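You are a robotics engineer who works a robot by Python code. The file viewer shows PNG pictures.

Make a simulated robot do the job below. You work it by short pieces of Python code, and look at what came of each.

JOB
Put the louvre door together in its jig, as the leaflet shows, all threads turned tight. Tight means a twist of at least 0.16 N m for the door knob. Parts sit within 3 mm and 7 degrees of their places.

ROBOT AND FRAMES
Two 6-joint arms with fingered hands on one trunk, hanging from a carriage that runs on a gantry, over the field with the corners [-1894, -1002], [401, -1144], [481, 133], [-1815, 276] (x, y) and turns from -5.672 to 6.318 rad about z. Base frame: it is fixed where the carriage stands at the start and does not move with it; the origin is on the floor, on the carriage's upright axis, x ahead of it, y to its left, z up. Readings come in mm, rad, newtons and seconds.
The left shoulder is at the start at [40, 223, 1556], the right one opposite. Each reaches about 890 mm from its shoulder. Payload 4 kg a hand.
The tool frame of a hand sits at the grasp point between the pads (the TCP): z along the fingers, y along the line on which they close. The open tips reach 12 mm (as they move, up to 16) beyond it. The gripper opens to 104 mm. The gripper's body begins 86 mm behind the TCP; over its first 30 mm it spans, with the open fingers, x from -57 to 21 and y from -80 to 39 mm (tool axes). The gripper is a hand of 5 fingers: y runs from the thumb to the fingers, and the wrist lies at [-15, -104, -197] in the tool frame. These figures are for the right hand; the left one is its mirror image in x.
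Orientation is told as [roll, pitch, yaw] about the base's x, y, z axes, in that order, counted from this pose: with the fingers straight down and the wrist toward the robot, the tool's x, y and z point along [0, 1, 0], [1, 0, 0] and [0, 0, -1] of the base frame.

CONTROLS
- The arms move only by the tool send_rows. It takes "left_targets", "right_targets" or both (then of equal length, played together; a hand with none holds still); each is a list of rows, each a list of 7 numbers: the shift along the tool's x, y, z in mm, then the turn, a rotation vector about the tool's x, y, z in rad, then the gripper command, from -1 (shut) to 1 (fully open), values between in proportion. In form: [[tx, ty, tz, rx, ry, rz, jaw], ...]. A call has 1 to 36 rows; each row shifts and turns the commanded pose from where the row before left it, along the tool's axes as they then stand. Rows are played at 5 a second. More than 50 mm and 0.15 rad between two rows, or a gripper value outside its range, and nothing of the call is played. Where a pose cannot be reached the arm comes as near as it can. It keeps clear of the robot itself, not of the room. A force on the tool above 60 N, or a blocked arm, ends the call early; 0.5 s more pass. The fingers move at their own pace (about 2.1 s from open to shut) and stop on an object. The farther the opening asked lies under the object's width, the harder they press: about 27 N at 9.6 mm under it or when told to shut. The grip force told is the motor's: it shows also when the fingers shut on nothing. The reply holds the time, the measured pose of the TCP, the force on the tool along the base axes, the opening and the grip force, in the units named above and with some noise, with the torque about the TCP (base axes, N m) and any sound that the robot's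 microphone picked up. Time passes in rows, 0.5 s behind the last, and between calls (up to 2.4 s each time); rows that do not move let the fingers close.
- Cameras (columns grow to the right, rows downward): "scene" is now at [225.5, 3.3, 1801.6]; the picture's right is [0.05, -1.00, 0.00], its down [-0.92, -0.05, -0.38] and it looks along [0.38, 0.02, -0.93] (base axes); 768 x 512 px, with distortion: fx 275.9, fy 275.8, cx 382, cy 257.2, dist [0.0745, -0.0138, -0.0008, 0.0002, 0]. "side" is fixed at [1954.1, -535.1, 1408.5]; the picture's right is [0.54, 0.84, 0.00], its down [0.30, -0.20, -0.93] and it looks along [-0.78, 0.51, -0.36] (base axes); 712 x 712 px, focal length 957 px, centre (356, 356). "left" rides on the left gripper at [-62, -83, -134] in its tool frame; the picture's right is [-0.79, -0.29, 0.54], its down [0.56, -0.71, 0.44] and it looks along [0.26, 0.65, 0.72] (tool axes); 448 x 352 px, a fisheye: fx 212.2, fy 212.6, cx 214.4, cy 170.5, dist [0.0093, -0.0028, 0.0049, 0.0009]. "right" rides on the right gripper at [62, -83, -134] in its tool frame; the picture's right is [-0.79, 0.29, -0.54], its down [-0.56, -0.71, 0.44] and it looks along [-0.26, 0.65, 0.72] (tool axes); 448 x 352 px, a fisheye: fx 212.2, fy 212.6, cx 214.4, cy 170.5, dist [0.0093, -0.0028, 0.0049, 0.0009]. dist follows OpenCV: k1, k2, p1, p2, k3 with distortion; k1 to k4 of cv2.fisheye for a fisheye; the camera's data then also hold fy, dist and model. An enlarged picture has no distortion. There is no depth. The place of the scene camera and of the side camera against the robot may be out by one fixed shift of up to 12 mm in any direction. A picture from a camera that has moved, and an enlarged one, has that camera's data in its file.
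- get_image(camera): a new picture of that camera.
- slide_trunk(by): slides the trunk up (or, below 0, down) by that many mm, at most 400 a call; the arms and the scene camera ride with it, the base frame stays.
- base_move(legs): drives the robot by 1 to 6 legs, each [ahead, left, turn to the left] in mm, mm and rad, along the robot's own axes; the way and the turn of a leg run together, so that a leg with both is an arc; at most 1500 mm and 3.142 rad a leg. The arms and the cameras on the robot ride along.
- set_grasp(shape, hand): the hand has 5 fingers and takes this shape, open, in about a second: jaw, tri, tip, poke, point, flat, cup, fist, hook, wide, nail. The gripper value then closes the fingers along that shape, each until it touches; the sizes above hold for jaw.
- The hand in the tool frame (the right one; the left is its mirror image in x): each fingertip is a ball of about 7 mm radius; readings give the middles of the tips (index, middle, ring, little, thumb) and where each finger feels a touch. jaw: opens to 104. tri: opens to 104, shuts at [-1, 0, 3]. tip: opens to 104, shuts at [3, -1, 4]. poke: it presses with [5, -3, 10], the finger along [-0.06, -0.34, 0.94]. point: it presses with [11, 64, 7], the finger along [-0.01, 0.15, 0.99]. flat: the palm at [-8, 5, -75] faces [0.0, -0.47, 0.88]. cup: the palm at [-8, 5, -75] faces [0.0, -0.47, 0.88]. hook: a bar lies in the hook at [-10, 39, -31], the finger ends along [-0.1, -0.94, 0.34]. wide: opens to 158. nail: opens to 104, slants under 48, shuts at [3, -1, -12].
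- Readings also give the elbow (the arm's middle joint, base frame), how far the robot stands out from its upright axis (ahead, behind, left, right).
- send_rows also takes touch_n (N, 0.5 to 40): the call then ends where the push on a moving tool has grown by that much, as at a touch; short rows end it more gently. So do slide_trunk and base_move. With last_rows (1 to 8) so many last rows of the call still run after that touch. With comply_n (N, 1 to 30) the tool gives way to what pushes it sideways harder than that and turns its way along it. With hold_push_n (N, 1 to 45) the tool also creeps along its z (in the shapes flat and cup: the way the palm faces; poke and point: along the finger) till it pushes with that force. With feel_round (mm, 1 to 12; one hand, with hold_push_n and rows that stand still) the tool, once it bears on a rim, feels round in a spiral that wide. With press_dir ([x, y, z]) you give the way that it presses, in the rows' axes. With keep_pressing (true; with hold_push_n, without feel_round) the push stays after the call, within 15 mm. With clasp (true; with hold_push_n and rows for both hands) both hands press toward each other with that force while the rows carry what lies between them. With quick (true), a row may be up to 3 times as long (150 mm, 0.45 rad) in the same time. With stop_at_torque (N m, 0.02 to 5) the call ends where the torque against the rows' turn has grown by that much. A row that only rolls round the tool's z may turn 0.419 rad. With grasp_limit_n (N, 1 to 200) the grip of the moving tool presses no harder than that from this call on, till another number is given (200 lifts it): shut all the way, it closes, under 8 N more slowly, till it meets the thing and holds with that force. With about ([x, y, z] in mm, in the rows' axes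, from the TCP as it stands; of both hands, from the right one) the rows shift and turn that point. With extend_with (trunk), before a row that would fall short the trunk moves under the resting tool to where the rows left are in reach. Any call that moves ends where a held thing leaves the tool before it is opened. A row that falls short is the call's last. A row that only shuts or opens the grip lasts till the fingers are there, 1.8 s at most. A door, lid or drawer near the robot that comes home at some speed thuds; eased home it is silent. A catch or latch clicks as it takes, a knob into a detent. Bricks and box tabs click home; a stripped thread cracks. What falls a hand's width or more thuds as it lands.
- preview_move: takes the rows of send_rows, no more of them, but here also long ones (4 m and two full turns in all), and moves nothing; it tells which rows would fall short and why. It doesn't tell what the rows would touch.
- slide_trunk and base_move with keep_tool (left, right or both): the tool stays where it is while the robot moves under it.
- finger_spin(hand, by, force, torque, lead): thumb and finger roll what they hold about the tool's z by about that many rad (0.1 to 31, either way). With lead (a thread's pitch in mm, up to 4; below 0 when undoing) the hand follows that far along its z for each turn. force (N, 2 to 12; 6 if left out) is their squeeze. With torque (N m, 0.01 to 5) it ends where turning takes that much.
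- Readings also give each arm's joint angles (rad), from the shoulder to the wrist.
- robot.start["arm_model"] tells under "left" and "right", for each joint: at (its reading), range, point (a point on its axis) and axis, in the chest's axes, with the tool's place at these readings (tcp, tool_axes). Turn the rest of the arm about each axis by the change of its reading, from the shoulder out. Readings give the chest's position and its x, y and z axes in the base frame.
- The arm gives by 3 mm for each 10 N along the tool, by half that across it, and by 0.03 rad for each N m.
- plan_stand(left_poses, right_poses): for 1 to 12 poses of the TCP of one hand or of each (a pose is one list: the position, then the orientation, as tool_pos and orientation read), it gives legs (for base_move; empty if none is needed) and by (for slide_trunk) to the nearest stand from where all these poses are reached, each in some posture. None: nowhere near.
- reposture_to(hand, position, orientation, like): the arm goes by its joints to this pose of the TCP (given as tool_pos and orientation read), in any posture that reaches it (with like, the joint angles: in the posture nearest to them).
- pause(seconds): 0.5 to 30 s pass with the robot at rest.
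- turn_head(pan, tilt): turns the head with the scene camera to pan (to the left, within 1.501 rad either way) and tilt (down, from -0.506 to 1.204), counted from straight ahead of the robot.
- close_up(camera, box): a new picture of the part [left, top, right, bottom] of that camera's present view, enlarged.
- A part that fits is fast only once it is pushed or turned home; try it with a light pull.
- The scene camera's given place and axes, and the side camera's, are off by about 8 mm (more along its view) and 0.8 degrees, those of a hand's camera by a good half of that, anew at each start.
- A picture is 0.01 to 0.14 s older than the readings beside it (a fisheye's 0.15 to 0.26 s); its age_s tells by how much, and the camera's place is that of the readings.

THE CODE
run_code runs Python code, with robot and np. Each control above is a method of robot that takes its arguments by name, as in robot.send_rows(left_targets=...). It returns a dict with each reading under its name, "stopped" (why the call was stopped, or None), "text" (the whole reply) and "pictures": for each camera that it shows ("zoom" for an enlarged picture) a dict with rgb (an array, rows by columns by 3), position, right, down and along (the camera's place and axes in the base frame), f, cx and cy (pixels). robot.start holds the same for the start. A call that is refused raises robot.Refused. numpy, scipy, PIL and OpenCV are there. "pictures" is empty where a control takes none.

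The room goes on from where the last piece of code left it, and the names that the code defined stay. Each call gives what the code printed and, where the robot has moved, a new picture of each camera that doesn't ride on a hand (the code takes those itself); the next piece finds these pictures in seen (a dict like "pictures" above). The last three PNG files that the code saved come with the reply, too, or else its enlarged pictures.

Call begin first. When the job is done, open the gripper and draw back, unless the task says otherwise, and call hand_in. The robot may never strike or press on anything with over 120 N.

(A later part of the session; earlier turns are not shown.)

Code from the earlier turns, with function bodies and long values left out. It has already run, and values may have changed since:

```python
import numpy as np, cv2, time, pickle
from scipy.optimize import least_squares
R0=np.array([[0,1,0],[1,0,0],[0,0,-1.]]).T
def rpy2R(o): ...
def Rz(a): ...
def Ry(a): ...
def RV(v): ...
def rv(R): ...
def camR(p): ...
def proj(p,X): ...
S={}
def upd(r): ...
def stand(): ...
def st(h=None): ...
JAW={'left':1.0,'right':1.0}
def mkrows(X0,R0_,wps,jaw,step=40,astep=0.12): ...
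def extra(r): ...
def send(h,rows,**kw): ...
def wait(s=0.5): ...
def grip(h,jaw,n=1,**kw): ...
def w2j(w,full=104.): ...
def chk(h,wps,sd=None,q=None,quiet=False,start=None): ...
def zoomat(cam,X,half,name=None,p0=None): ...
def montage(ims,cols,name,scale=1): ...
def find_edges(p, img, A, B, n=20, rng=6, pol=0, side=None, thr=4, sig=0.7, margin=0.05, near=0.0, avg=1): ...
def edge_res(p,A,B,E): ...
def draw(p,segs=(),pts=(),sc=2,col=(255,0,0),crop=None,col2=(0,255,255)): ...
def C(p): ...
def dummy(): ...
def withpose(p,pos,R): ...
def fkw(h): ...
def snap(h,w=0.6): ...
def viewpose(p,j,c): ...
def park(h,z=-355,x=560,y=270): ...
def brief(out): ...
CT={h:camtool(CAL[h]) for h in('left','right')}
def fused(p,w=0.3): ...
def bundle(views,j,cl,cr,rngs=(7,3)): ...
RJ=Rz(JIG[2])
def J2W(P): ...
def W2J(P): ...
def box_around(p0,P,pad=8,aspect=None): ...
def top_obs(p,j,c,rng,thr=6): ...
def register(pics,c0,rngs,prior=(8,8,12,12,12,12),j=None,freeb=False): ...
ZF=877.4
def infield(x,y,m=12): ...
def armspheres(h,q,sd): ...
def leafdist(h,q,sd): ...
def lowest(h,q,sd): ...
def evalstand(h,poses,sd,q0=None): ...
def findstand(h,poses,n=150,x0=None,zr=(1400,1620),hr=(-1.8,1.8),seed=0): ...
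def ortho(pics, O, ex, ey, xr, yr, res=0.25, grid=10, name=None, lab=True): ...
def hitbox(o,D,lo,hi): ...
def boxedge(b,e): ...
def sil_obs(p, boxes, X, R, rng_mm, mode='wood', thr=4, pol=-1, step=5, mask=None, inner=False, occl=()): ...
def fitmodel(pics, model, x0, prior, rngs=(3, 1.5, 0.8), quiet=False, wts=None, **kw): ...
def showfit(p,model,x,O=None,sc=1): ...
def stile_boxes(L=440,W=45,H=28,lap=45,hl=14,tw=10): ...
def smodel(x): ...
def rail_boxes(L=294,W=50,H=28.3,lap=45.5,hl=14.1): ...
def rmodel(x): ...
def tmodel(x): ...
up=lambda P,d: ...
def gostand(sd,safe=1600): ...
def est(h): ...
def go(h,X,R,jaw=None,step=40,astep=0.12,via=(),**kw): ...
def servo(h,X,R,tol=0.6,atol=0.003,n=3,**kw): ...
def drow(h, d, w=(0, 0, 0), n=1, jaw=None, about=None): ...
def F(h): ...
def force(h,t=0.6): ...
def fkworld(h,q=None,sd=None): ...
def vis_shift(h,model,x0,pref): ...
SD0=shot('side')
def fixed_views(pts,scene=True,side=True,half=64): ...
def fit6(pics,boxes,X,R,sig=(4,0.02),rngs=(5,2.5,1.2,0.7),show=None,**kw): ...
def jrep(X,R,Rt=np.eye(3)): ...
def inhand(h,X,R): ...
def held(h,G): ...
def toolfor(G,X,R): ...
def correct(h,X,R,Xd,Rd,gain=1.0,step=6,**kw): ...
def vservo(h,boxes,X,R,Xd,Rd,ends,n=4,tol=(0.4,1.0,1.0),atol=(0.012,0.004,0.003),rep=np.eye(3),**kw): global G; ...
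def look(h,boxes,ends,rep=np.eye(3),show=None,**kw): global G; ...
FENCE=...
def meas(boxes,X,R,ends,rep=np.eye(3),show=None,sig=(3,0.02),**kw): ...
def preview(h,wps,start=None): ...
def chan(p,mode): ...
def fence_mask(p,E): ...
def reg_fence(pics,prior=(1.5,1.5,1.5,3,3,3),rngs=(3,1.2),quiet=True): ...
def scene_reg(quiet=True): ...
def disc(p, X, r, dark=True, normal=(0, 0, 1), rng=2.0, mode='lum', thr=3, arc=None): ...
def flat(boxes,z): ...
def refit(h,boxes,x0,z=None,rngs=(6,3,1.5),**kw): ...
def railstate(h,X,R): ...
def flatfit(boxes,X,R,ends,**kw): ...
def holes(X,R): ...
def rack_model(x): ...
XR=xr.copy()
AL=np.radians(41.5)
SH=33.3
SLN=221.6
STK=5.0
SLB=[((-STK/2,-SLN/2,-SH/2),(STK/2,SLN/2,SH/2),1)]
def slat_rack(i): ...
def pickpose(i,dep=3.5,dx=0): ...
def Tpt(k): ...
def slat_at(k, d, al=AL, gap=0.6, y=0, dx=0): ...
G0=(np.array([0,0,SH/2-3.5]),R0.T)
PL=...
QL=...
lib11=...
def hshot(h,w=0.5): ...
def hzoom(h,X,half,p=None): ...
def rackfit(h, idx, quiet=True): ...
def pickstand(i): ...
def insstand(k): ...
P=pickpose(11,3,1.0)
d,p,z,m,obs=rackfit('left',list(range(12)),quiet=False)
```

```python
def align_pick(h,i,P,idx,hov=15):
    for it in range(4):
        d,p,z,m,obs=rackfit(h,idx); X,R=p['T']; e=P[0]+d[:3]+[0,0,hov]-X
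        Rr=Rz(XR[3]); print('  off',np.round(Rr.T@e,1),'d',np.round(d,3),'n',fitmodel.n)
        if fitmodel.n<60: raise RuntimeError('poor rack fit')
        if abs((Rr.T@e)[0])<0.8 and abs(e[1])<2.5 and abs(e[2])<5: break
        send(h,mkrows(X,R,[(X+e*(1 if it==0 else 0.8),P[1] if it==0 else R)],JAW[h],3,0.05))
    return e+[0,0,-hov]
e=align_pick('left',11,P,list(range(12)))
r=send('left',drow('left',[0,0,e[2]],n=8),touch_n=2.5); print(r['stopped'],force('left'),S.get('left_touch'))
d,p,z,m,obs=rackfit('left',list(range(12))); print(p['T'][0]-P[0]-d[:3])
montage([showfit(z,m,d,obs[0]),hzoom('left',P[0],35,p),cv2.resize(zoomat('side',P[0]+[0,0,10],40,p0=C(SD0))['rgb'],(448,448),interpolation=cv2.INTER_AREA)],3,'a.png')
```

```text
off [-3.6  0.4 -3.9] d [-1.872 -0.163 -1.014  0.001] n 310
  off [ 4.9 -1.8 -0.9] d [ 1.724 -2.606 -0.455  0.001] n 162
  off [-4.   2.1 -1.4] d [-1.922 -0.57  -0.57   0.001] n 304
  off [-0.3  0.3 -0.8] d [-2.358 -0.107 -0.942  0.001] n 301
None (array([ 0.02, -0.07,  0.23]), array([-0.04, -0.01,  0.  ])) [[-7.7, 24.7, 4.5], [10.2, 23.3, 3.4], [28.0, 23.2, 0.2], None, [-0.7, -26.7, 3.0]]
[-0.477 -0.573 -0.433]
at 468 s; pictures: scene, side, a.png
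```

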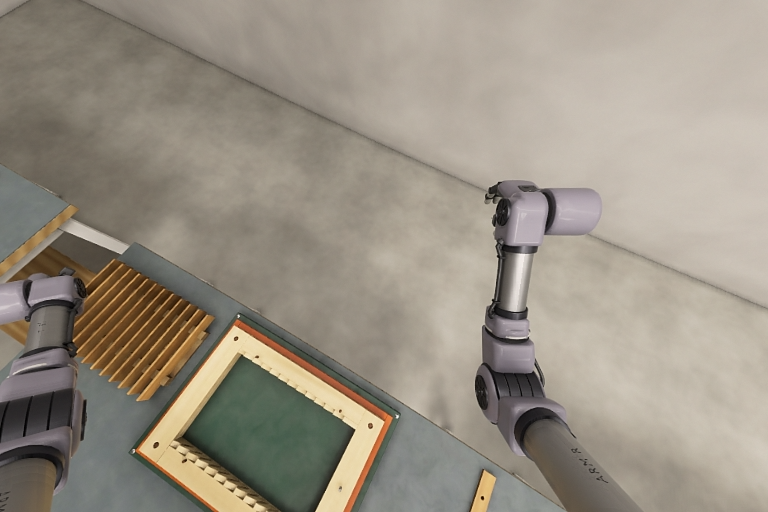

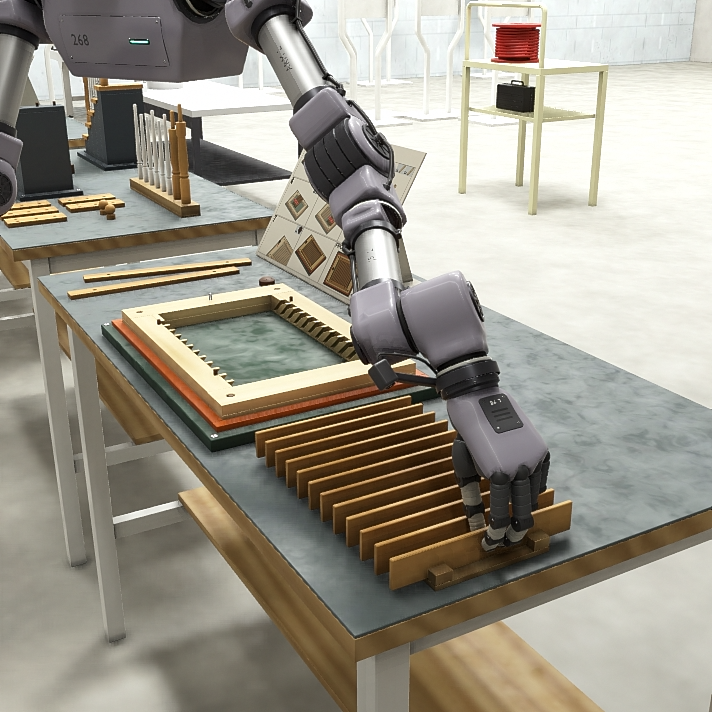

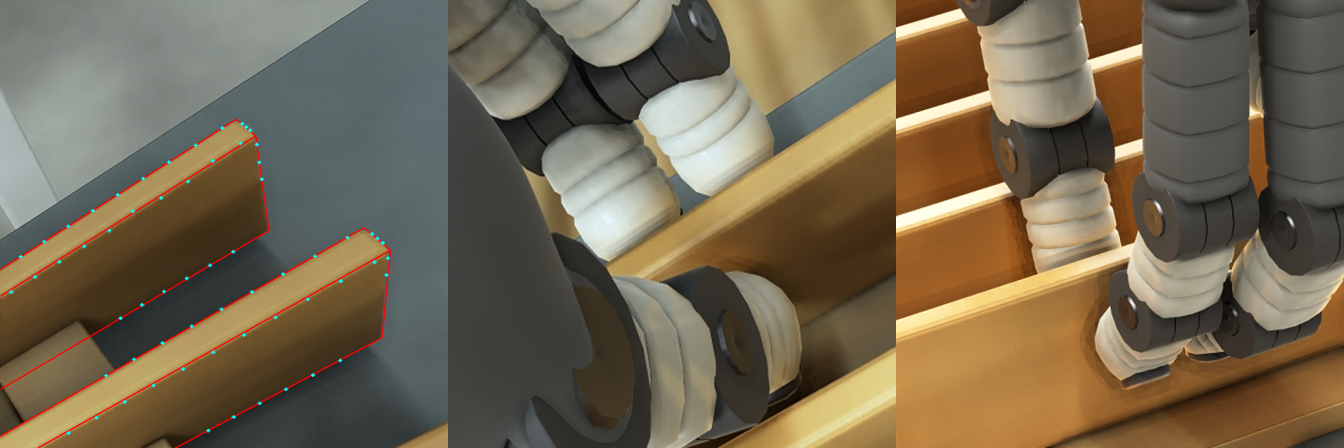

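```python
def upd(r):
    for k in ('left_touch','right_touch','left_mean force','right_mean force'): S.pop(k,None)
    for k,v in r.items():
        if k!='pictures': S[k]=v
    return r
r=grip('left',-1,n=5,grasp_limit_n=12); print(extra(r)); st('left'); print(S['left_fingertips'])
r=send('left',drow('left',[0,0,45],n=9),touch_n=4); print(r['stopped'],force('left')); st('left')
def slat_inhand(h,G,show=False,quiet=True):
    p=hshot(h); Xt,Rt=p['T']; X,R=Xt+Rt@G[0],Rt@G[1]
    zs=[hzoom(h,X+R@[0,-92,0],42,p),hzoom(h,X+R@[0,-35,0],45,p),hzoom(h,X+R@[0,100,0],30,p)]
    m=lambda d:(SLB,X+R@d[:3],R@RV(d[3:]))
    d,obs=fitmodel(zs,m,np.zeros(6),[2,3,3,0.03,0.1,0.04],rngs=(4,2.5,1.2,0.7),quiet=quiet,mode='wood',inner=False,step=3)
    if show: montage([showfit(zs[i],m,d,obs[i]) for i in range(3)],3,'a.png')
    _,X,R=m(d); return (Rt.T@(X-Xt),Rt.T@R),d
G,d=slat_inhand('left',G0,show=True,quiet=False); print(G)
```

```text
left_mean force: [0.12, -0.07, 0.28] | left_touch: [[-6.1, 3.1, 2.7], [9.2, 3.1, 3.5], -, -, [0.0, -2.9, 3.0]] | right_mean force: [-0.03, 0.06, 0.11] | left joints allow a turn about the tool's z of: [0.349, -0.349]
left pos [1339.0, 10.4, 894.2] ori [0.0, -0.002, -0.061] F [-0.1, 0.1, 0.2] T [-0.03, 0.02, 0.0] w 1.9 g 11.8 q [ 0.34  0.76  0.    0.65  0.34 -0.68  0.7 ]
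[[-6.8, 8.6, 3.5], [9.8, 7.1, 4.1], [26.7, -5.5, -63.9], [42.6, -9.0, -66.8], [-1.2, -7.9, 2.9]]
None (array([ 0.32,  0.06, -0.18]), array([ 0.02, -0.01, -0.01]))
left pos [1339.1, 11.1, 938.6] ori [0.001, -0.002, -0.061] F [0.4, 0.0, 0.2] T [0.02, -0.01, -0.01] w 1.3 g 11.9 q [ 0.2   0.86  0.    0.92  0.4  -0.83  0.8 ]
fit [0.2084, 0.8511, -0.2531, -0.0046, 0.0428, 0.0429] n/mad [(50, 0.02), (53, 0.03), (42, 0.02)] sd [0.172, 0.24, 0.273, 0.004, 0.003, 0.002]
(array([ 0.851,  0.208, 13.403]), array([[ 0.043,  0.999,  0.006],
       [ 0.998, -0.043,  0.043],
       [ 0.043,  0.004, -0.999]]))
at 473 s; pictures: scene, side, a.png
```

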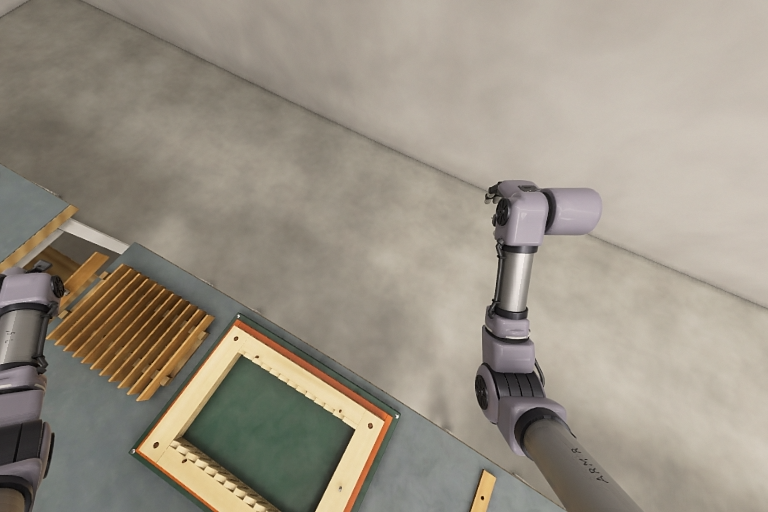

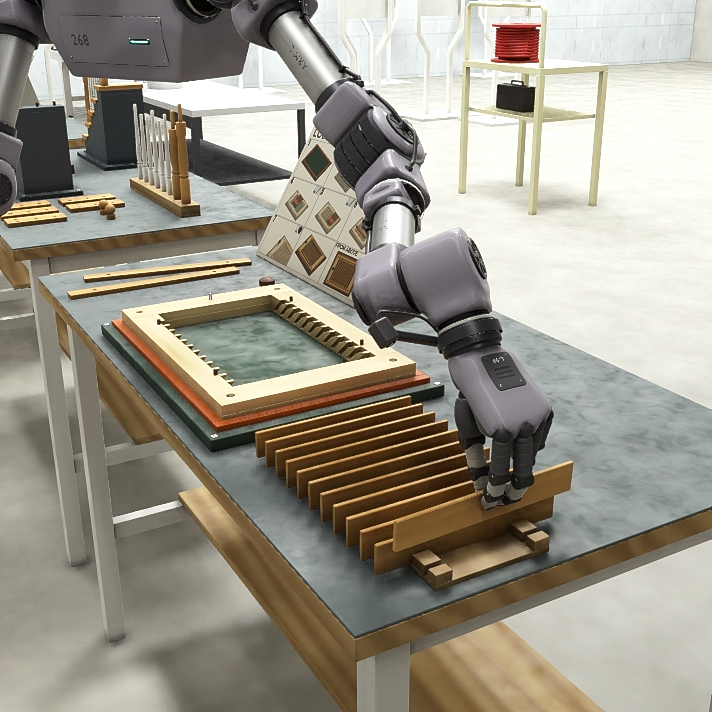

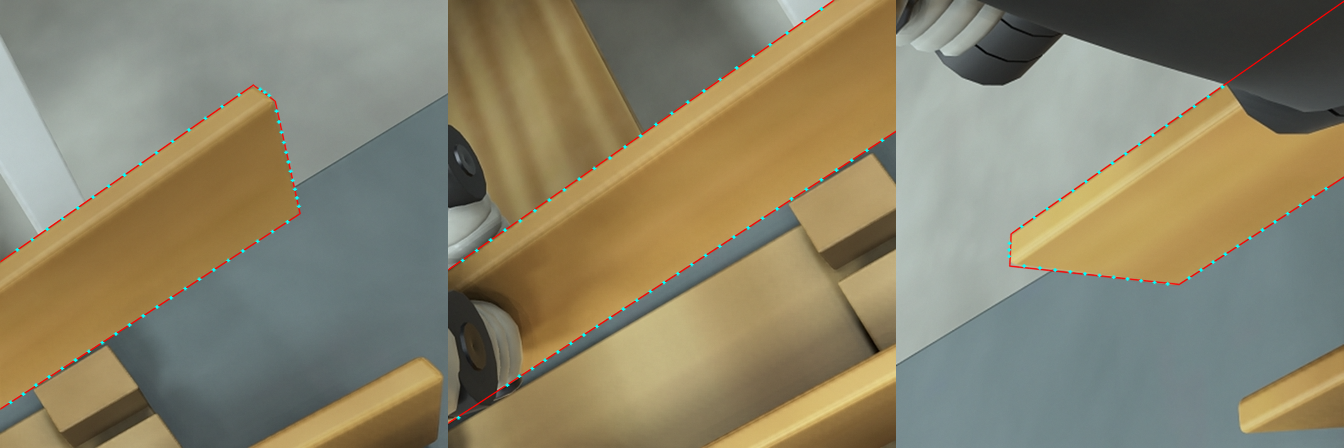

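```python
lib12=r'''
FRB=[((-220.4,-146.55,0),(220.4,-111.55,28.4),1),((-220.4,111.55,0),(220.4,146.55,28.4),1),((-220.4,-111.55,0),(-170.35,111.55,28.4),1),((170.35,-111.55,0),(220.4,111.55,28.4),1),
     ((-170.35,-111.55,0),(170.35,-101.55,28.4),0),((-170.35,101.55,0),(170.35,111.55,28.4),0)]
FRX=J2W([0,-0.5,ZF]); FRR=RJ.copy()
def frame_mask(p,E):
    a=p['rgb'].astype(float); H,W=a.shape[:2]
    def px(d):
        u,v=np.round(E[:,1:3]+d*E[:,3:5]).astype(int).T; return a[np.clip(v,0,H-1),np.clip(u,0,W-1)]
    i=px(-2.5); o=px(3)
    wood=(i[:,0]>i[:,2]*1.08)&(i[:,0]<i[:,1]*1.3)&(i[:,1]>70)
    bg=(o[:,0]>1.4*o[:,1])|((o[:,1]>o[:,0]*1.08))
    return wood&bg
def framefit(h,k,G=None,show=False,quiet=True,d0=None):
    p=hshot(h); xs=Tpt(k)[0]+12
    pts=[[xs,-125,28],[xs+70,-140,28],[xs-70,-140,28],[xs,130,28],[xs+80,140,28],[-185,-70,20],[185,-70,20]]
    zs=[]
    for q in pts:
        X=J2W(np.array(q)+[0,0,ZF]); uv=proj(p,X)
        if np.hypot(*(uv-[214,170]))<205 and 8<uv[1]<344: zs.append(hzoom(h,X,38,p))
    zs.append(p)
    occ=[FENCE]
    if G is not None: occ=occ+[(p['T'][0]+p['T'][1]@G[0],p['T'][1]@G[1],[b[:2] for b in SLB])]
    m=lambda d:(FRB,FRX+FRR@d[:3],FRR@RV(d[3:]))
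    d,obs=fitmodel(zs,m,np.zeros(6),[2,2,2,0.003,0.003,0.004],rngs=(3.5,1.8,0.8),quiet=quiet,mode='G',mask=frame_mask,occl=occ,step=4)
    if show: montage([showfit(zs[i],m,d,obs[i]) for i in range(len(zs))],4,'a.png',0.75)
    _,X,R=m(d); return p,X,R,d
def slat_rel(p,G,X,R):
    # slat pose in the door frame's axes
    Xt,Rt=p['T']; Xs,Rs=Xt+Rt@G[0],Rt@G[1]; return R.T@(Xs-X),R.T@Rs
def slat_loc(k,d,al=AL,gap=0.6,y=0,dx=0):
    X,R=slat_at(k,d,al,gap,y,dx); return W2J(X)-[0,0,ZF],RJ.T@R
def slat_report(k,Xl,Rl):
    u=np.array([np.cos(AL),0,np.sin(AL)]); n=np.array([-np.sin(AL),0,np.cos(AL)]); out=[]
    for s_ in(-1,1):
        c=Xl+Rl@[STK/2,s_*SLN/2,-SH/2]-Tpt(k); out.append([-c@u,c@n])
    out=np.array(out); al=np.degrees(np.arctan2(Rl[2,2],Rl[0,2]))
    print('  depth A,B %.1f %.1f  gap A,B %.1f %.1f  y %.2f  angle %.1f'%(out[0,0],out[1,0],out[0,1],out[1,1],Xl[1],al)); return out,al
'''
open('lib12.py','w').write(lib12); exec(lib12)
def insstand(k): return np.array([min(185+22*k,440),-335,-0.55,1590.])
print([round(float(evalstand('left',[toolfor(G0,*slat_at(k,20)),up(toolfor(G0,*slat_at(k,-30,al=1.1)),40)],insstand(k))[0]),2) for k in range(12)])
def totool(h,x,y,z,R):   # pose given in the robot's frame
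    s=stand(); return Rz(s[2])@[x,y,0]+[s[0],s[1],z],R
s=stand(); mid=(Rz(s[2])@[470,420,0]+[s[0],s[1],1000],rpy2R([0,0,-0.4]))
chk('left',[up(P,100),mid])
go('left',*mid,via=[up(P,100)],step=35)
gostand(insstand(0))
Q=toolfor(G,*slat_at(0,-28)); ok,_=chk('left',[up(Q,60),Q]); preview('left',[up(Q,60),Q]); dummy()
```

```text
[0.41, 0.43, 0.45, 0.47, 0.49, 0.5, 0.51, 0.49, 0.46, 0.43, 0.39, 0.35]
  q [ 0.12  0.98  0.    1.1   0.5  -0.95  0.87] err 0.0 marg 1.06 dq 0.18 elbow [ 957.  180. 1226.]
  q [ 0.05  0.3   0.    1.9  -0.14 -1.47  0.76] err 0.0 marg 0.53 dq 0.14 elbow [ 791.  106. 1088.]
  trunk > left_touch: [[-5.9, 3.6, 3.4], [10.3, 2.5, 2.4], -, -, [-0.1, -2.3, 3.0]] [ 460.      43.9     -1.126 1598.3  ] 
  drive > left_touch: [[-6.5, 2.9, 3.4], [10.6, 1.4, 2.8], -, -, [0.5, -3.2, 2.8]] [ 183.    -336.2     -0.546 1599.1  ] 
  trunk > left_touch: [[-6.1, 3.3, 3.3], [9.3, 1.8, 2.7], -, -, [1.1, -2.8, 2.7]] [ 183.1   -335.6     -0.546 1589.6  ] 
  q [-0.36  0.91  0.    1.32  1.07 -1.21  0.19] err 0.0 marg 0.52 dq 0.15 elbow [ 433.   90. 1380.]
  q [-0.14  0.73  0.    0.98  0.91 -1.18 -0.01] err 0.0 marg 0.80 dq 0.18 elbow [ 448.   32. 1331.]
  preview: every row is in reach
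left fingertips at the last pose, as now bent (base frame): [[637.0, 72.0, 933.0], [638.0, 88.0, 933.0], [682.0, 103.0, 987.0], [685.0, 119.0, 993.0], [628.0, 80.0, 943.0]]
at 484 s; pictures: scene, side, a.png
```

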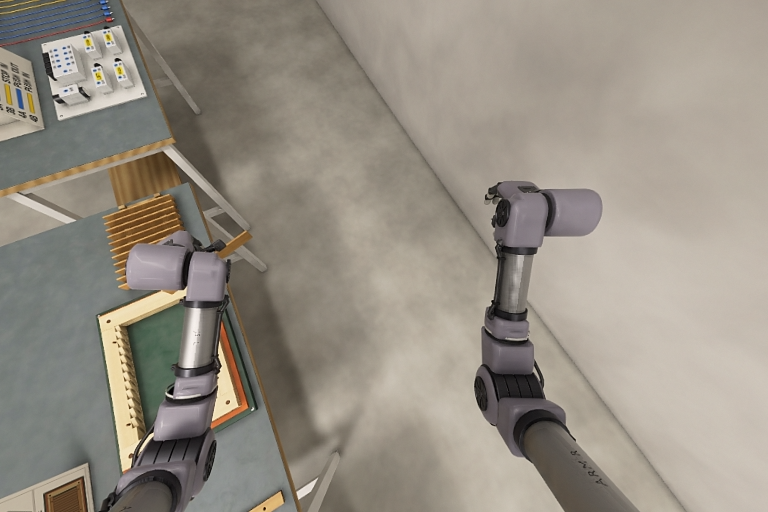

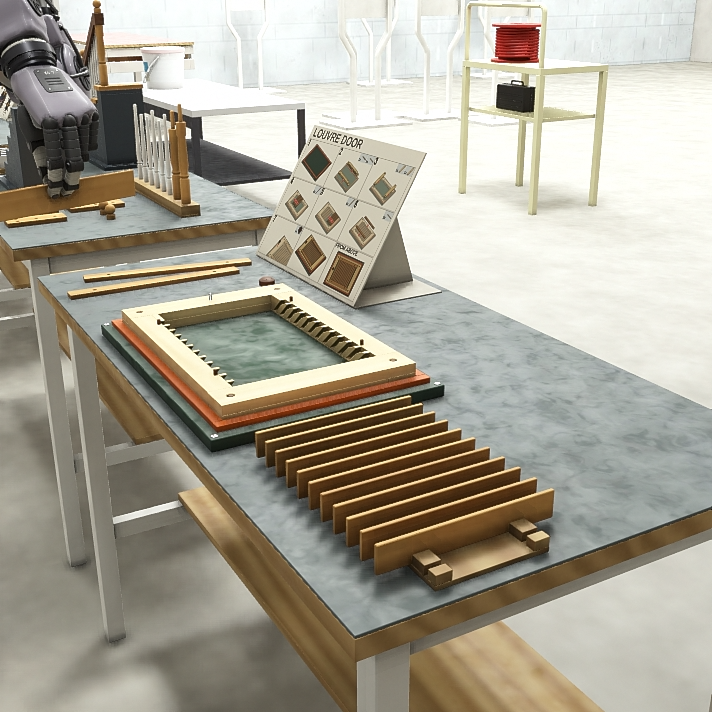

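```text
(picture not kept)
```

```python
Q=toolfor(G,*slat_at(0,-32))
go('left',*Q,via=[up(Q,60)],step=30,astep=0.1)
G,d=slat_inhand('left',G); print(np.round(d,3))
p,Xf,Rf,d=framefit('left',0,G,show=True,quiet=False)
Xl,Rl=slat_rel(p,G,Xf,Rf); slat_report(0,Xl,Rl)
Xs,Rs=Xf+Rf@Xl,Rf@Rl
zz=[C(zoomat('side',Xs+Rs@[0,a,0],45,p0=C(SD0))) for a in(-95,95)]
montage([showfit(z,lambda d:(SLB,Xs,Rs),0) for z in zz],2,'b.png',0.7)
```

```text
[-0.271  0.689  0.272 -0.001 -0.035  0.005]
fit [0.12, 0.9765, 0.2125, -0.003, 0.003, -0.0037] n/mad [(25, 0.04), (20, 0.02), (13, 0.04), (10, 0.06), (74, 0.07)] sd [0.128, 0.103, 0.073, 0.001, 0.001, 0.001]
  depth A,B -32.7 -32.6  gap A,B 0.3 2.1  y 0.62  angle 43.8
at 489 s; pictures: scene, side, a.png, b.png
```

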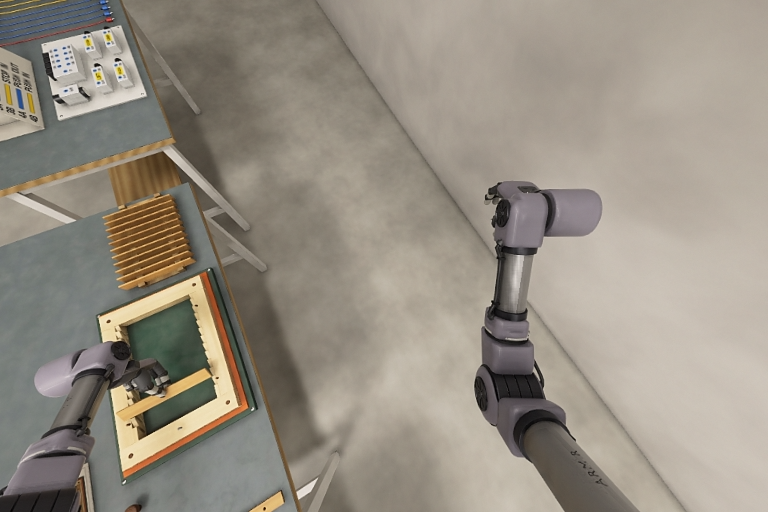

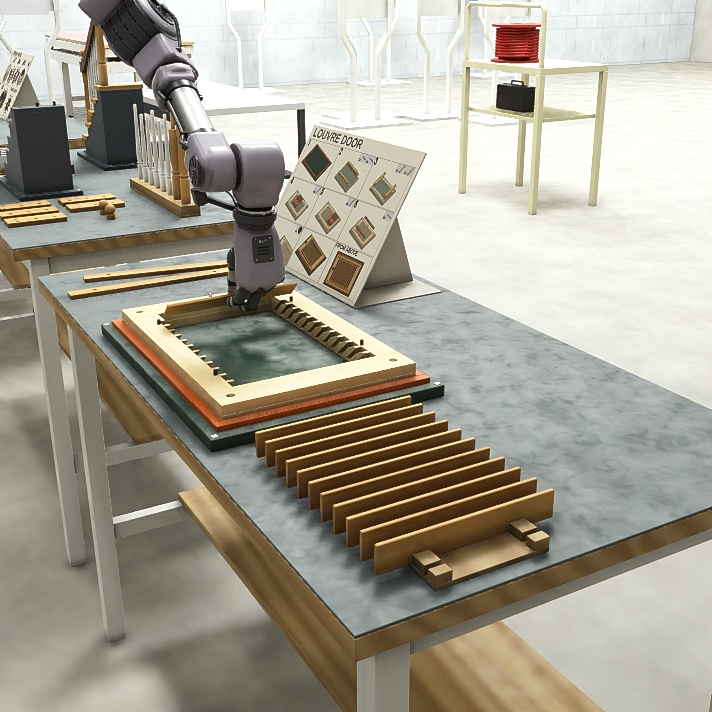

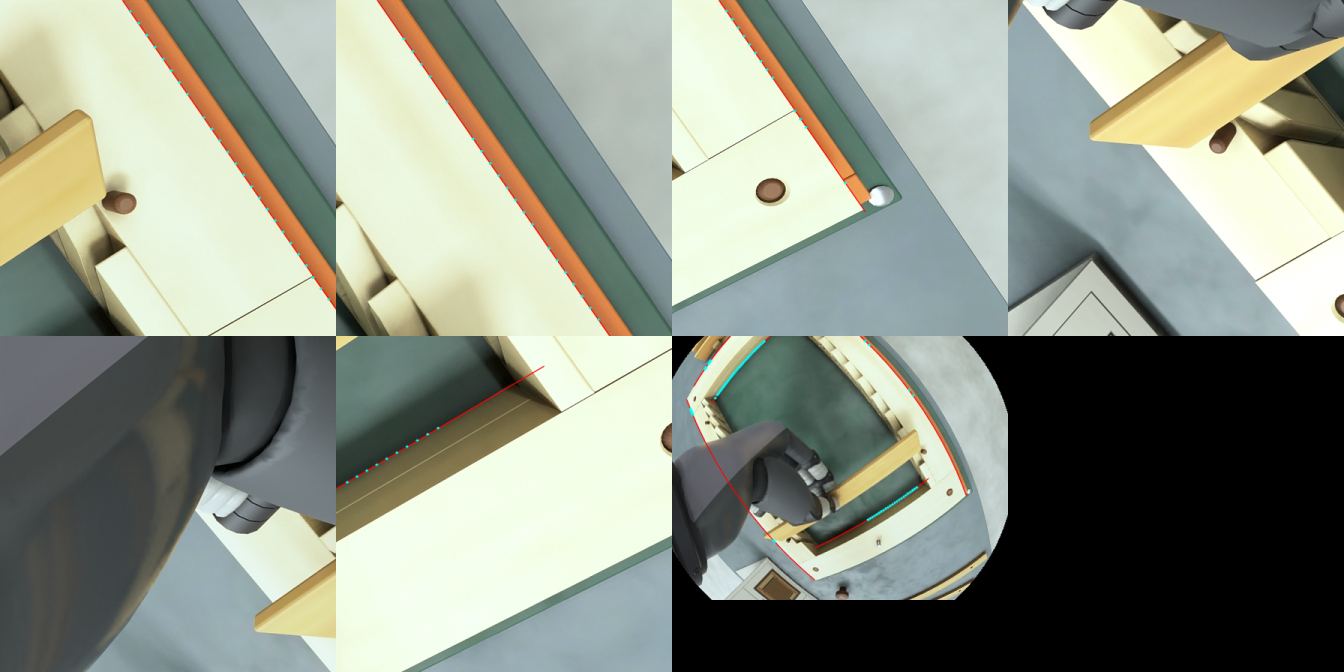

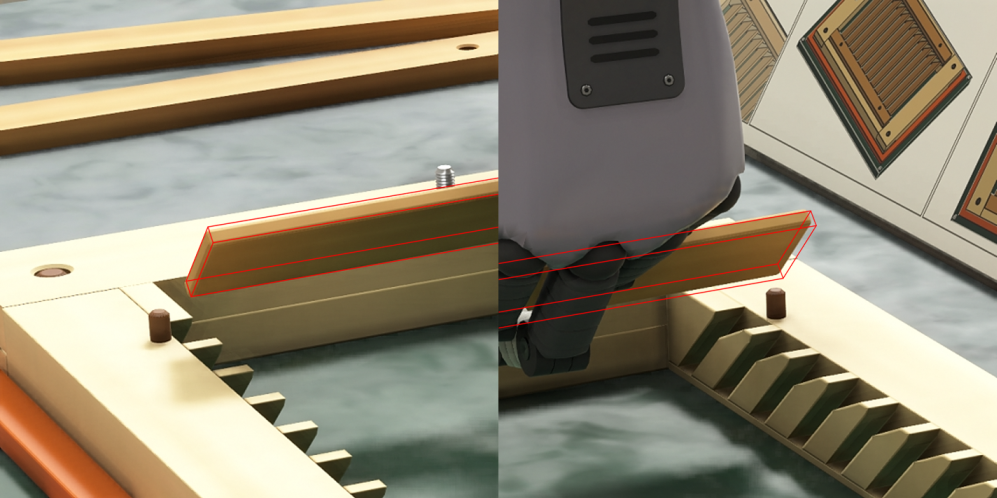

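```python
lib13=r'''
_chan0=chan
def chan(p,mode):
    if mode=='sat':
        a=p['rgb'].astype(float); return 250*(a[...,0]-a[...,2])/(a[...,0]+a[...,2]+30)
    return _chan0(p,mode)
def frame_mask(p,E):
    a=p['rgb'].astype(float); H,W=a.shape[:2]
    def px(d):
        u,v=np.round(E[:,1:3]+d*E[:,3:5]).astype(int).T; return a[np.clip(v,0,H-1),np.clip(u,0,W-1)]
    i=px(-2.5); o=px(3)
    wood=(i[:,0]>i[:,2]*1.04)&(i[:,0]<i[:,1]*1.3)&(i[:,1]>70)
    bg=(o[:,0]>1.4*o[:,1])|(o[:,1]>o[:,0]*1.08)|((o[:,2]>o[:,0]*1.05)&(o[:,2]>100))
    return wood&bg
PLACED=[]
def slat_final(k): return slat_at(k,28.2,gap=0)
def occl_all(): return [(FRX,FRR,[b[:2] for b in FRB[:4]])]+[(*slat_final(k),[SLB[0][:2]]) for k in PLACED]
def measure_slat(h,k,G,show=False,rngs=(2.5,1.2,0.7),side=True):
    p=hshot(h); xs=Tpt(k)[0]+12; Xt,Rt=p['T']; X,R=Xt+Rt@G[0],Rt@G[1]
    zs=[]
    for q in [[xs,-125,28],[xs+75,-140,28],[xs-75,-140,28],[xs,130,28],[xs-70,140,28],[-185,-70,20],[185,-70,20]]:
        P=J2W(np.array(q)+[0,0,ZF]); uv=proj(p,P)
        if np.hypot(*(uv-[214,170]))<205 and 8<uv[1]<344: zs.append(hzoom(h,P,38,p))
    m=lambda d:(FRB,FRX+FRR@d[:3],FRR@RV(d[3:]))
    d,obs=fitmodel(zs+[p],m,np.zeros(6),[1.5,1.5,1.5,0.002,0.002,0.003],rngs=(3.5,1.8,0.8),quiet=True,mode='G',mask=frame_mask,occl=[FENCE,(X,R,[SLB[0][:2]])]+occl_all()[1:],step=4)
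    nf=fitmodel.n; _,Xf,Rf=m(d); Rc=FRR@Rf.T
    fixp=lambda P:FRX+Rc@(P-Xf)
    def fixc(z): return withpose(z,fixp(z['position']),Rc@camR(z))
    Xt,Rt=fixp(Xt),Rc@Rt; X,R=Xt+Rt@G[0],Rt@G[1]
    pc=fixc(p); ps=[fixc(hzoom(h,P,hf,p)) for P,hf in((X+R@[0,-92,0],42),(X+R@[0,-35,0],45),(X+R@[0,100,0],30))]
    if side: ps+=[C(zoomat('side',X+R@[0,a,0],59,p0=C(SD0))) for a in(-60,60)]
    m2=lambda e:(SLB,X+R@e[:3],R@RV(e[3:]))
    e,obs=fitmodel(ps,m2,np.zeros(6),[1.5,1.5,1.5,0.02,0.06,0.02],rngs=rngs,quiet=True,mode='sat',step=3,thr=3,occl=occl_all())
    ns=fitmodel.n; _,X,R=m2(e)
    if show: montage([cv2.resize(showfit(ps[i],m2,e,obs[i]),(448,448),interpolation=cv2.INTER_AREA) for i in ((0,2,3,4) if side else (0,1,2))],4 if side else 3,'a.png',0.85)
    G=(Rt.T@(X-Xt),Rt.T@R); Xl,Rl=FRR.T@(X-FRX),FRR.T@R
    print('  [n %d %d, cam %s, slip %s %s, F %s]'%(nf,ns,np.round(d[:3],1),np.round(e[:3],1),np.round(e[3:]*1000),np.round(F(h),1)),end='')
    rep,al=slat_report(k,Xl,Rl)
    return dict(G=G,X=X,R=R,T=(Xt,Rt),rep=rep,al=al,y=Xl[1],nf=nf,ns=ns)
def slat_goal(k,d,**kw):
    Xl,Rl=slat_loc(k,d,**kw); return FRX+FRR@Xl,FRR@Rl
def slat_step(h,M,k,d,step=3,touch=3,**kw):
    Xg,Rg=slat_goal(k,d,**kw); Xt,Rt=toolfor(M['G'],Xg,Rg)
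    if np.linalg.norm(rv(Rg@M['R'].T))<0.003: Rt=M['T'][1]; Xt=M['T'][0]+Xg-M['X']
    r=send(h,mkrows(*M['T'],[(Xt,Rt)],JAW[h],step,0.04),**({'touch_n':touch} if touch else {}))
    if r['stopped']: print('  >',r['stopped'][:90])
    return r
'''
open('lib13.py','w').write(lib13); exec(lib13)
M=measure_slat('left',0,G)
slat_step('left',M,0,-17,gap=0.9); M=measure_slat('left',0,M['G'],show=True)
```

```text
[n 281 269, cam [ 0.   0.8 -0. ], slip [-0.1 -0.4  0.3] [ 4. 32.  4.], F [-0.  -0.1 -0.3]]  depth A,B -32.7 -33.5  gap A,B 0.7 3.2  y 0.55  angle 41.9
  [n 250 294, cam [-0.9 -0.1 -0.2], slip [-0.1 -0.   0. ] [ 2. -7.  0.], F [-0.1 -0.1 -0.4]]  depth A,B -17.0 -17.1  gap A,B -0.2 1.1  y -1.18  angle 42.0
at 491 s; pictures: scene, side, a.png
```

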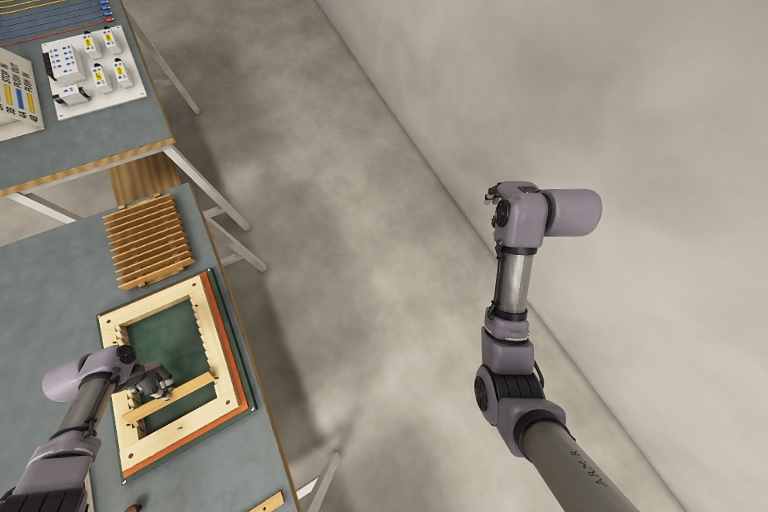

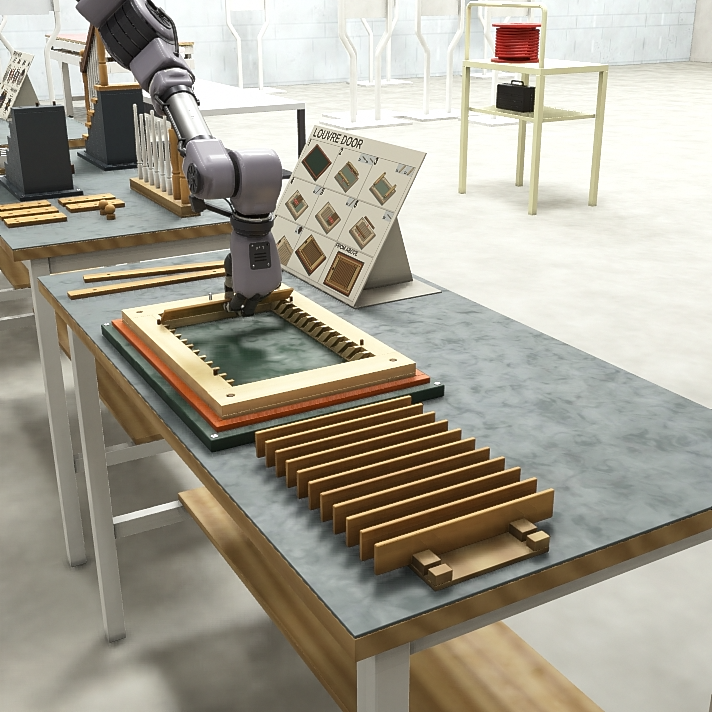

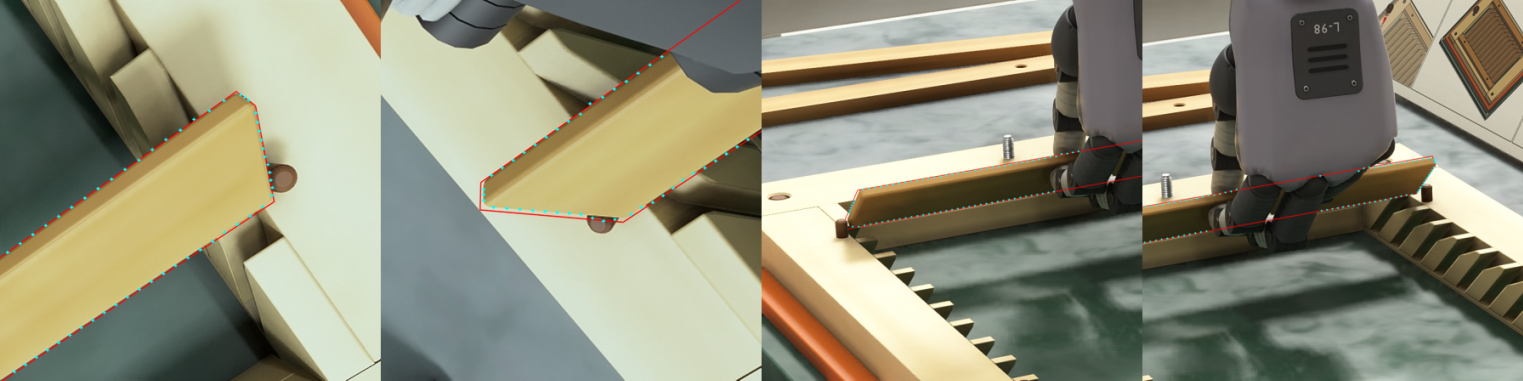

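```python
p=hshot('left'); X,R=M['X'],M['R']; Xt,Rt=M['T']
Rc=Rt@p['T'][1].T; fixc=lambda z:withpose(z,Xt+Rc@(z['position']-p['T'][0]),Rc@camR(z))
ps=[fixc(hzoom('left',P,hf,p)) for P,hf in((X+R@[0,-92,0],42),(X+R@[0,-35,0],45),(X+R@[0,100,0],30))]+[C(zoomat('side',X+R@[0,a,0],59,p0=C(SD0))) for a in(-60,60)]
m2=lambda e:([((-e[8]/2,-e[6]/2,-e[7]/2),(e[8]/2,e[6]/2,e[7]/2),1)],X+R@e[:3],R@RV(e[3:6]))
e,obs=fitmodel(ps,m2,np.r_[np.zeros(6),SLN,SH,STK],[1.5,1.5,1.5,0.02,0.06,0.02,2,2,1],rngs=(2,1.2,0.7),mode='sat',step=3,thr=3,occl=occl_all())
dummy()
```

```text
fit [0.0155, 0.0932, -0.0137, -0.0001, -0.0021, -0.001, 221.7595, 33.7299, 4.3021] n/mad [(52, 0.05), (54, 0.03), (42, 0.13), (83, 0.04), (73, 0.04)] sd [0.02, 0.068, 0.044, 0.001, 0.002, 0.0, 0.161, 0.308, 0.162]
at 492 s; pictures: scene, side, a.png
```

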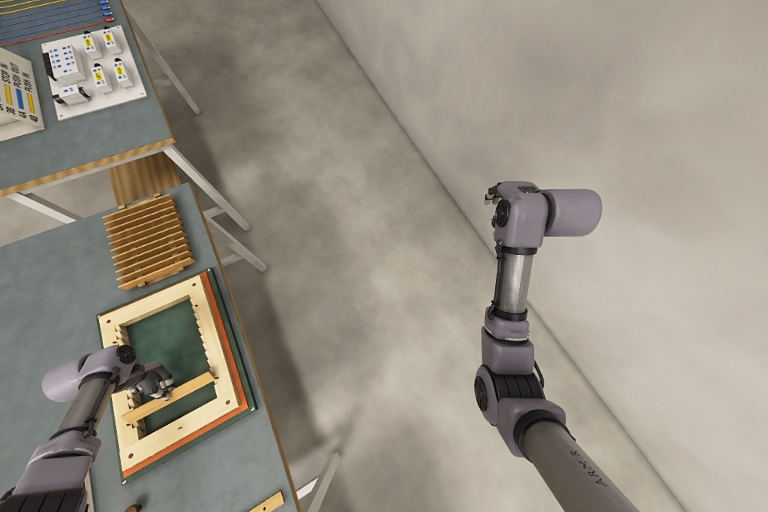

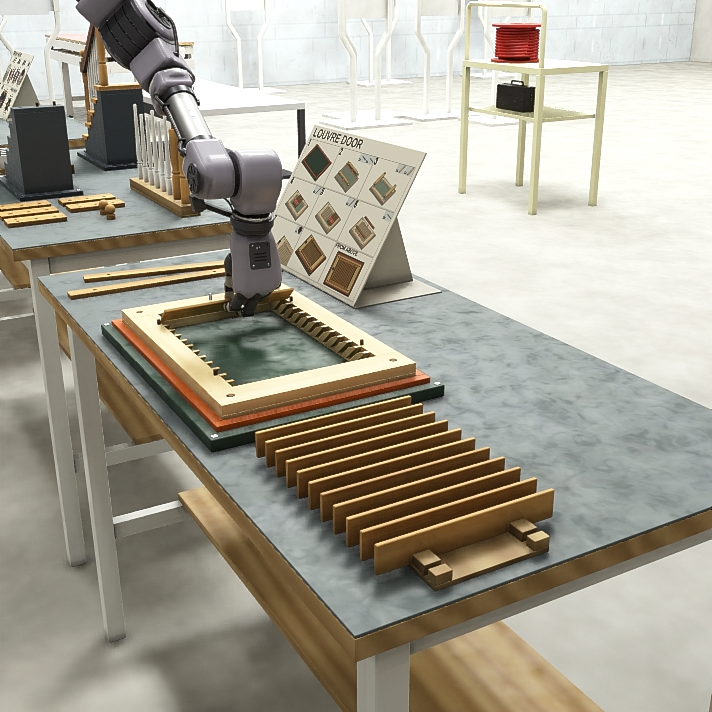

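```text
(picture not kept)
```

```python
def slat_servo(h,M,k,d,n=4,ytol=0.5,gap=0.4,**kw):
    for i in range(n):
        r=M['rep']
        if abs(M['y'])<ytol and np.abs(r[:,1]-gap).max()<1.2 and abs(r[:,0].mean()-d)<2.5: break
        slat_step(h,M,k,d,gap=gap,**kw); M=measure_slat(h,k,M['G'])
    return M
M=slat_servo('left',M,0,-14.5)
U3=FRR@np.array([np.cos(AL),0,np.sin(AL)])
r=send('left',drow('left',-U3*11,n=8),touch_n=2); print(r['stopped']); M=measure_slat('left',0,M['G'],show=True)
```

```text
[n 250 296, cam [-1.   1.3  0.5], slip [ 0.2 -0.2 -0.4] [1. 1. 0.], F [ 0.3  0.2 -0.2]]  depth A,B -13.6 -14.7  gap A,B 1.5 0.7  y 0.39  angle 41.2
None
  [n 207 275, cam [-0.8  0.2 -0.6], slip [-0.2 -0.1  0.4] [ -1. -12.   2.], F [ 0.   0.2 -0.6]]  depth A,B -3.2 -3.8  gap A,B 1.0 0.4  y -0.13  angle 41.9
at 495 s; pictures: scene, side, a.png
```

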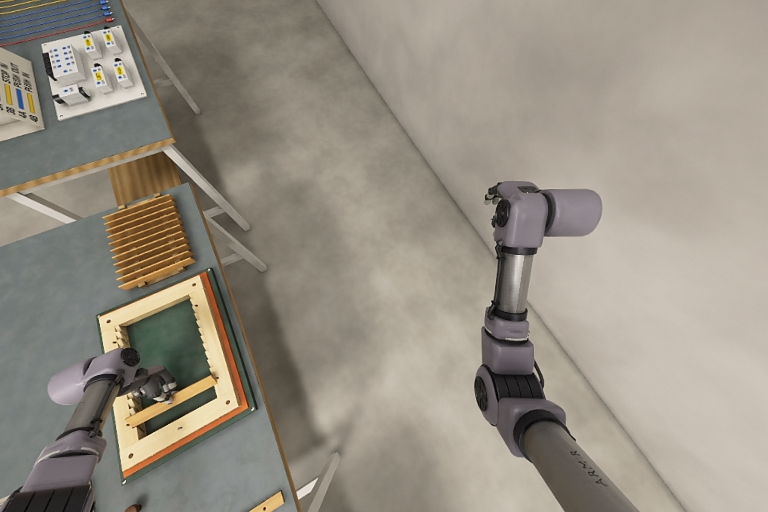

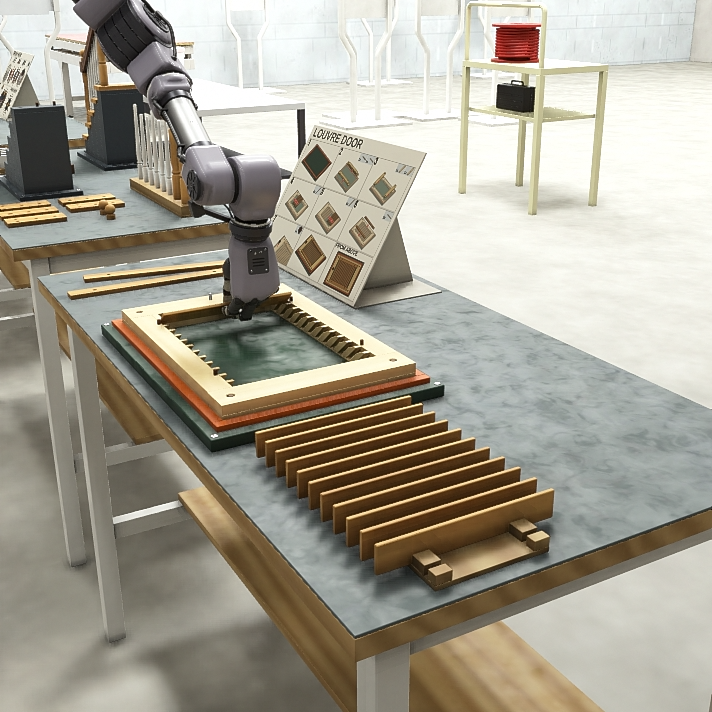

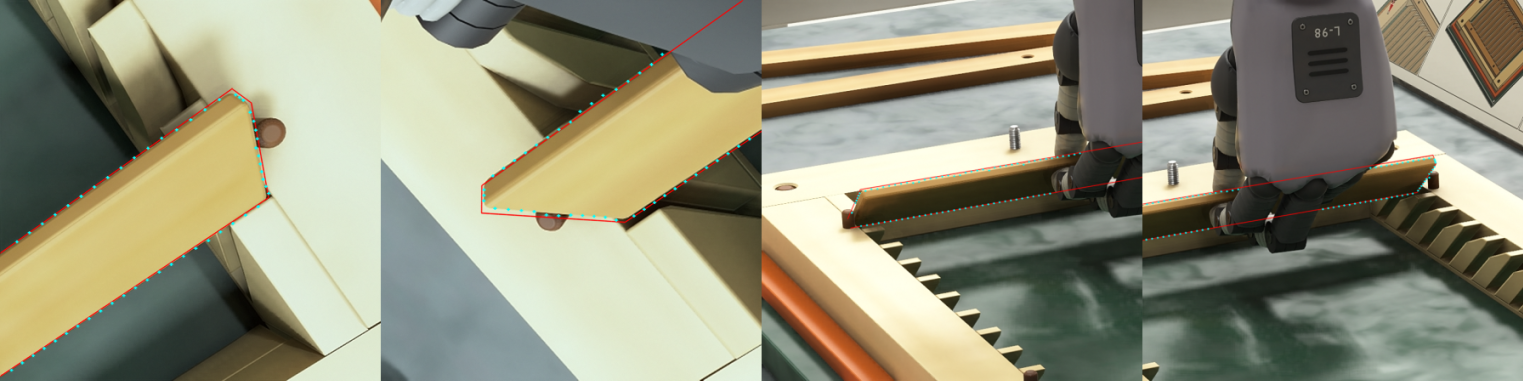

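```python
r=send('left',drow('left',-U3*23,n=14),touch_n=3); print(r['stopped']); M=measure_slat('left',0,M['G'])
def sideview(k,name='a.png'):
    montage([zoomat('side',J2W([Tpt(k)[0],a,ZF+22]),40,p0=C(SD0)) for a in(-85,85)],2,name,0.65)
if M['rep'][:,0].min()>16:
    grip('left',w2j(11),n=4); print(S['left_width'],force('left'),S.get('left_touch'))
sideview(0)
```

```text
None
  [n 159 214, cam [-1.4  0.7 -0.7], slip [-0.   0.1 -0.1] [ 6. 30.  4.], F [-0.2 -0.1  0.6]]  depth A,B 20.7 19.0  gap A,B 0.1 0.1  y 0.17  angle 40.1
11.6 (array([0.25, 0.23, 0.11]), array([-0.01,  0.  ,  0.  ])) None
at 502 s; pictures: scene, side, a.png
```

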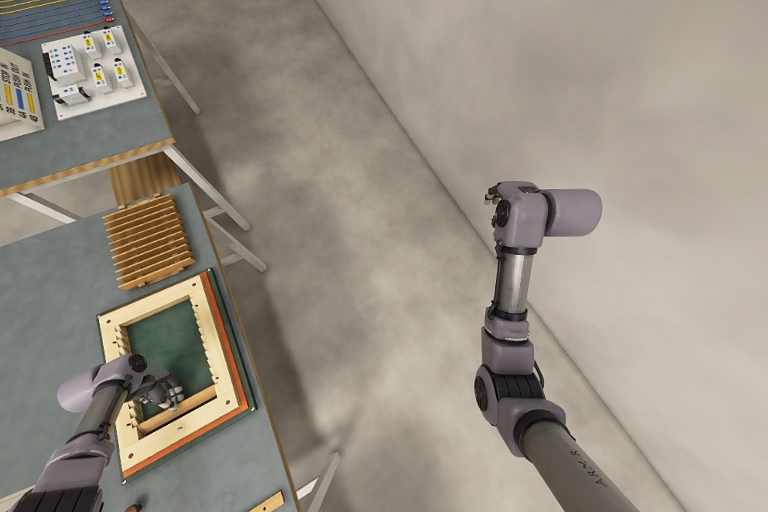

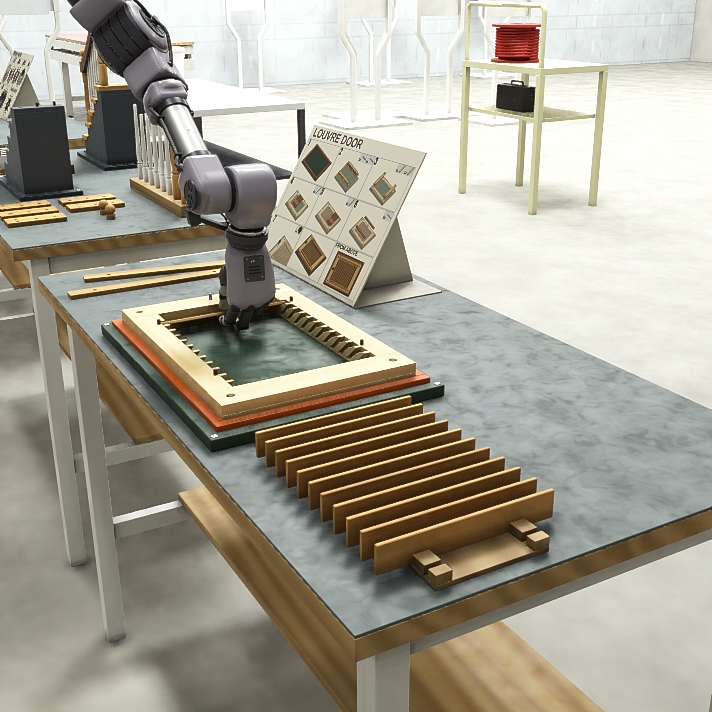

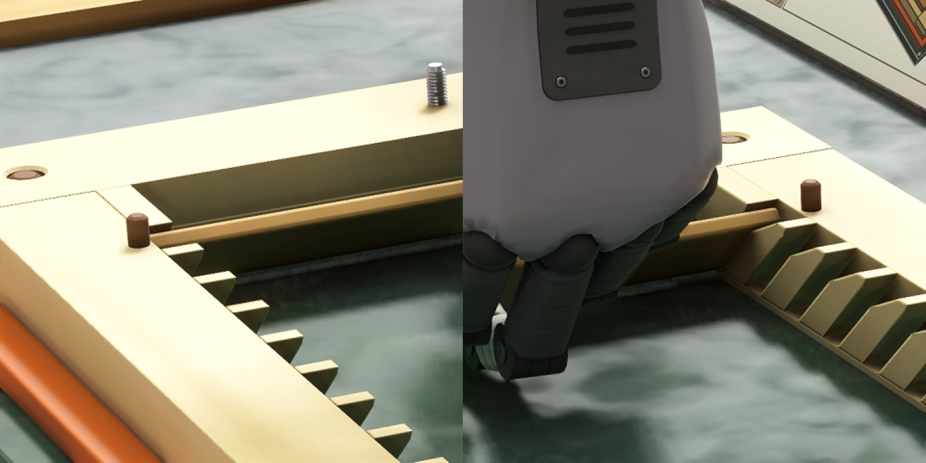

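```python
send('left',drow('left',U3*25+[0,0,3],n=5),touch_n=3); send('left',drow('left',[0,0,25],n=2))
def check_slat(k,h='left',show=False,d0=27,hand=True):
    X,R=slat_goal(k,d0,gap=0)
    ps=[C(zoomat('side',X+R@[0,a,0],59,p0=C(SD0))) for a in(-60,60)]
    m2=lambda e:(SLB,X+R@e[:3],R@RV(e[3:]))
    # only the top edge is to be seen from the side: read its height on both sides
    out=[]
    for z,ys in zip(ps,((-100,-45),(45,100))):
        best=None
        for dd in np.arange(-8,14,1.0):
            A=X+R@[STK/2,ys[0],SH/2+dd-0.5]; B=X+R@[STK/2,ys[1],SH/2+dd-0.5]
            E=find_edges(z,chan(z,'R'),A,B,n=14,rng=2.5,pol=-1,side=R@[1,0,-0.3],thr=8)
            if len(E)>=7:
                sc_=np.median(E[:,5])*len(E)
                if best is None or sc_>best[0]*1.02: best=(sc_,dd,E,A,B)
        if best is None: out.append(np.nan); continue
        _,dd,E,A,B=best
        f=least_squares(lambda t:edge_res(z,A+R[:,2]*t[0],B+R[:,2]*t[0],E),[0.],loss='soft_l1'); out.append(d0-dd-f.x[0])
    if show: montage([showfit(z,m2,np.zeros(6)) for z in ps],2,'a.png',0.7)
    return np.round(out,1)
wait(); print(check_slat(0,show=True))
p=hshot('left'); X,R=slat_goal(0,27,gap=0)
montage([showfit(hzoom('left',X+R@[0,a,0],30,p),lambda d:(SLB,X,R),0) for a in(-100,100)],2,'b.png')
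```

```text
[21.  20.3]
at 505 s; pictures: scene, side, a.png, b.png
```

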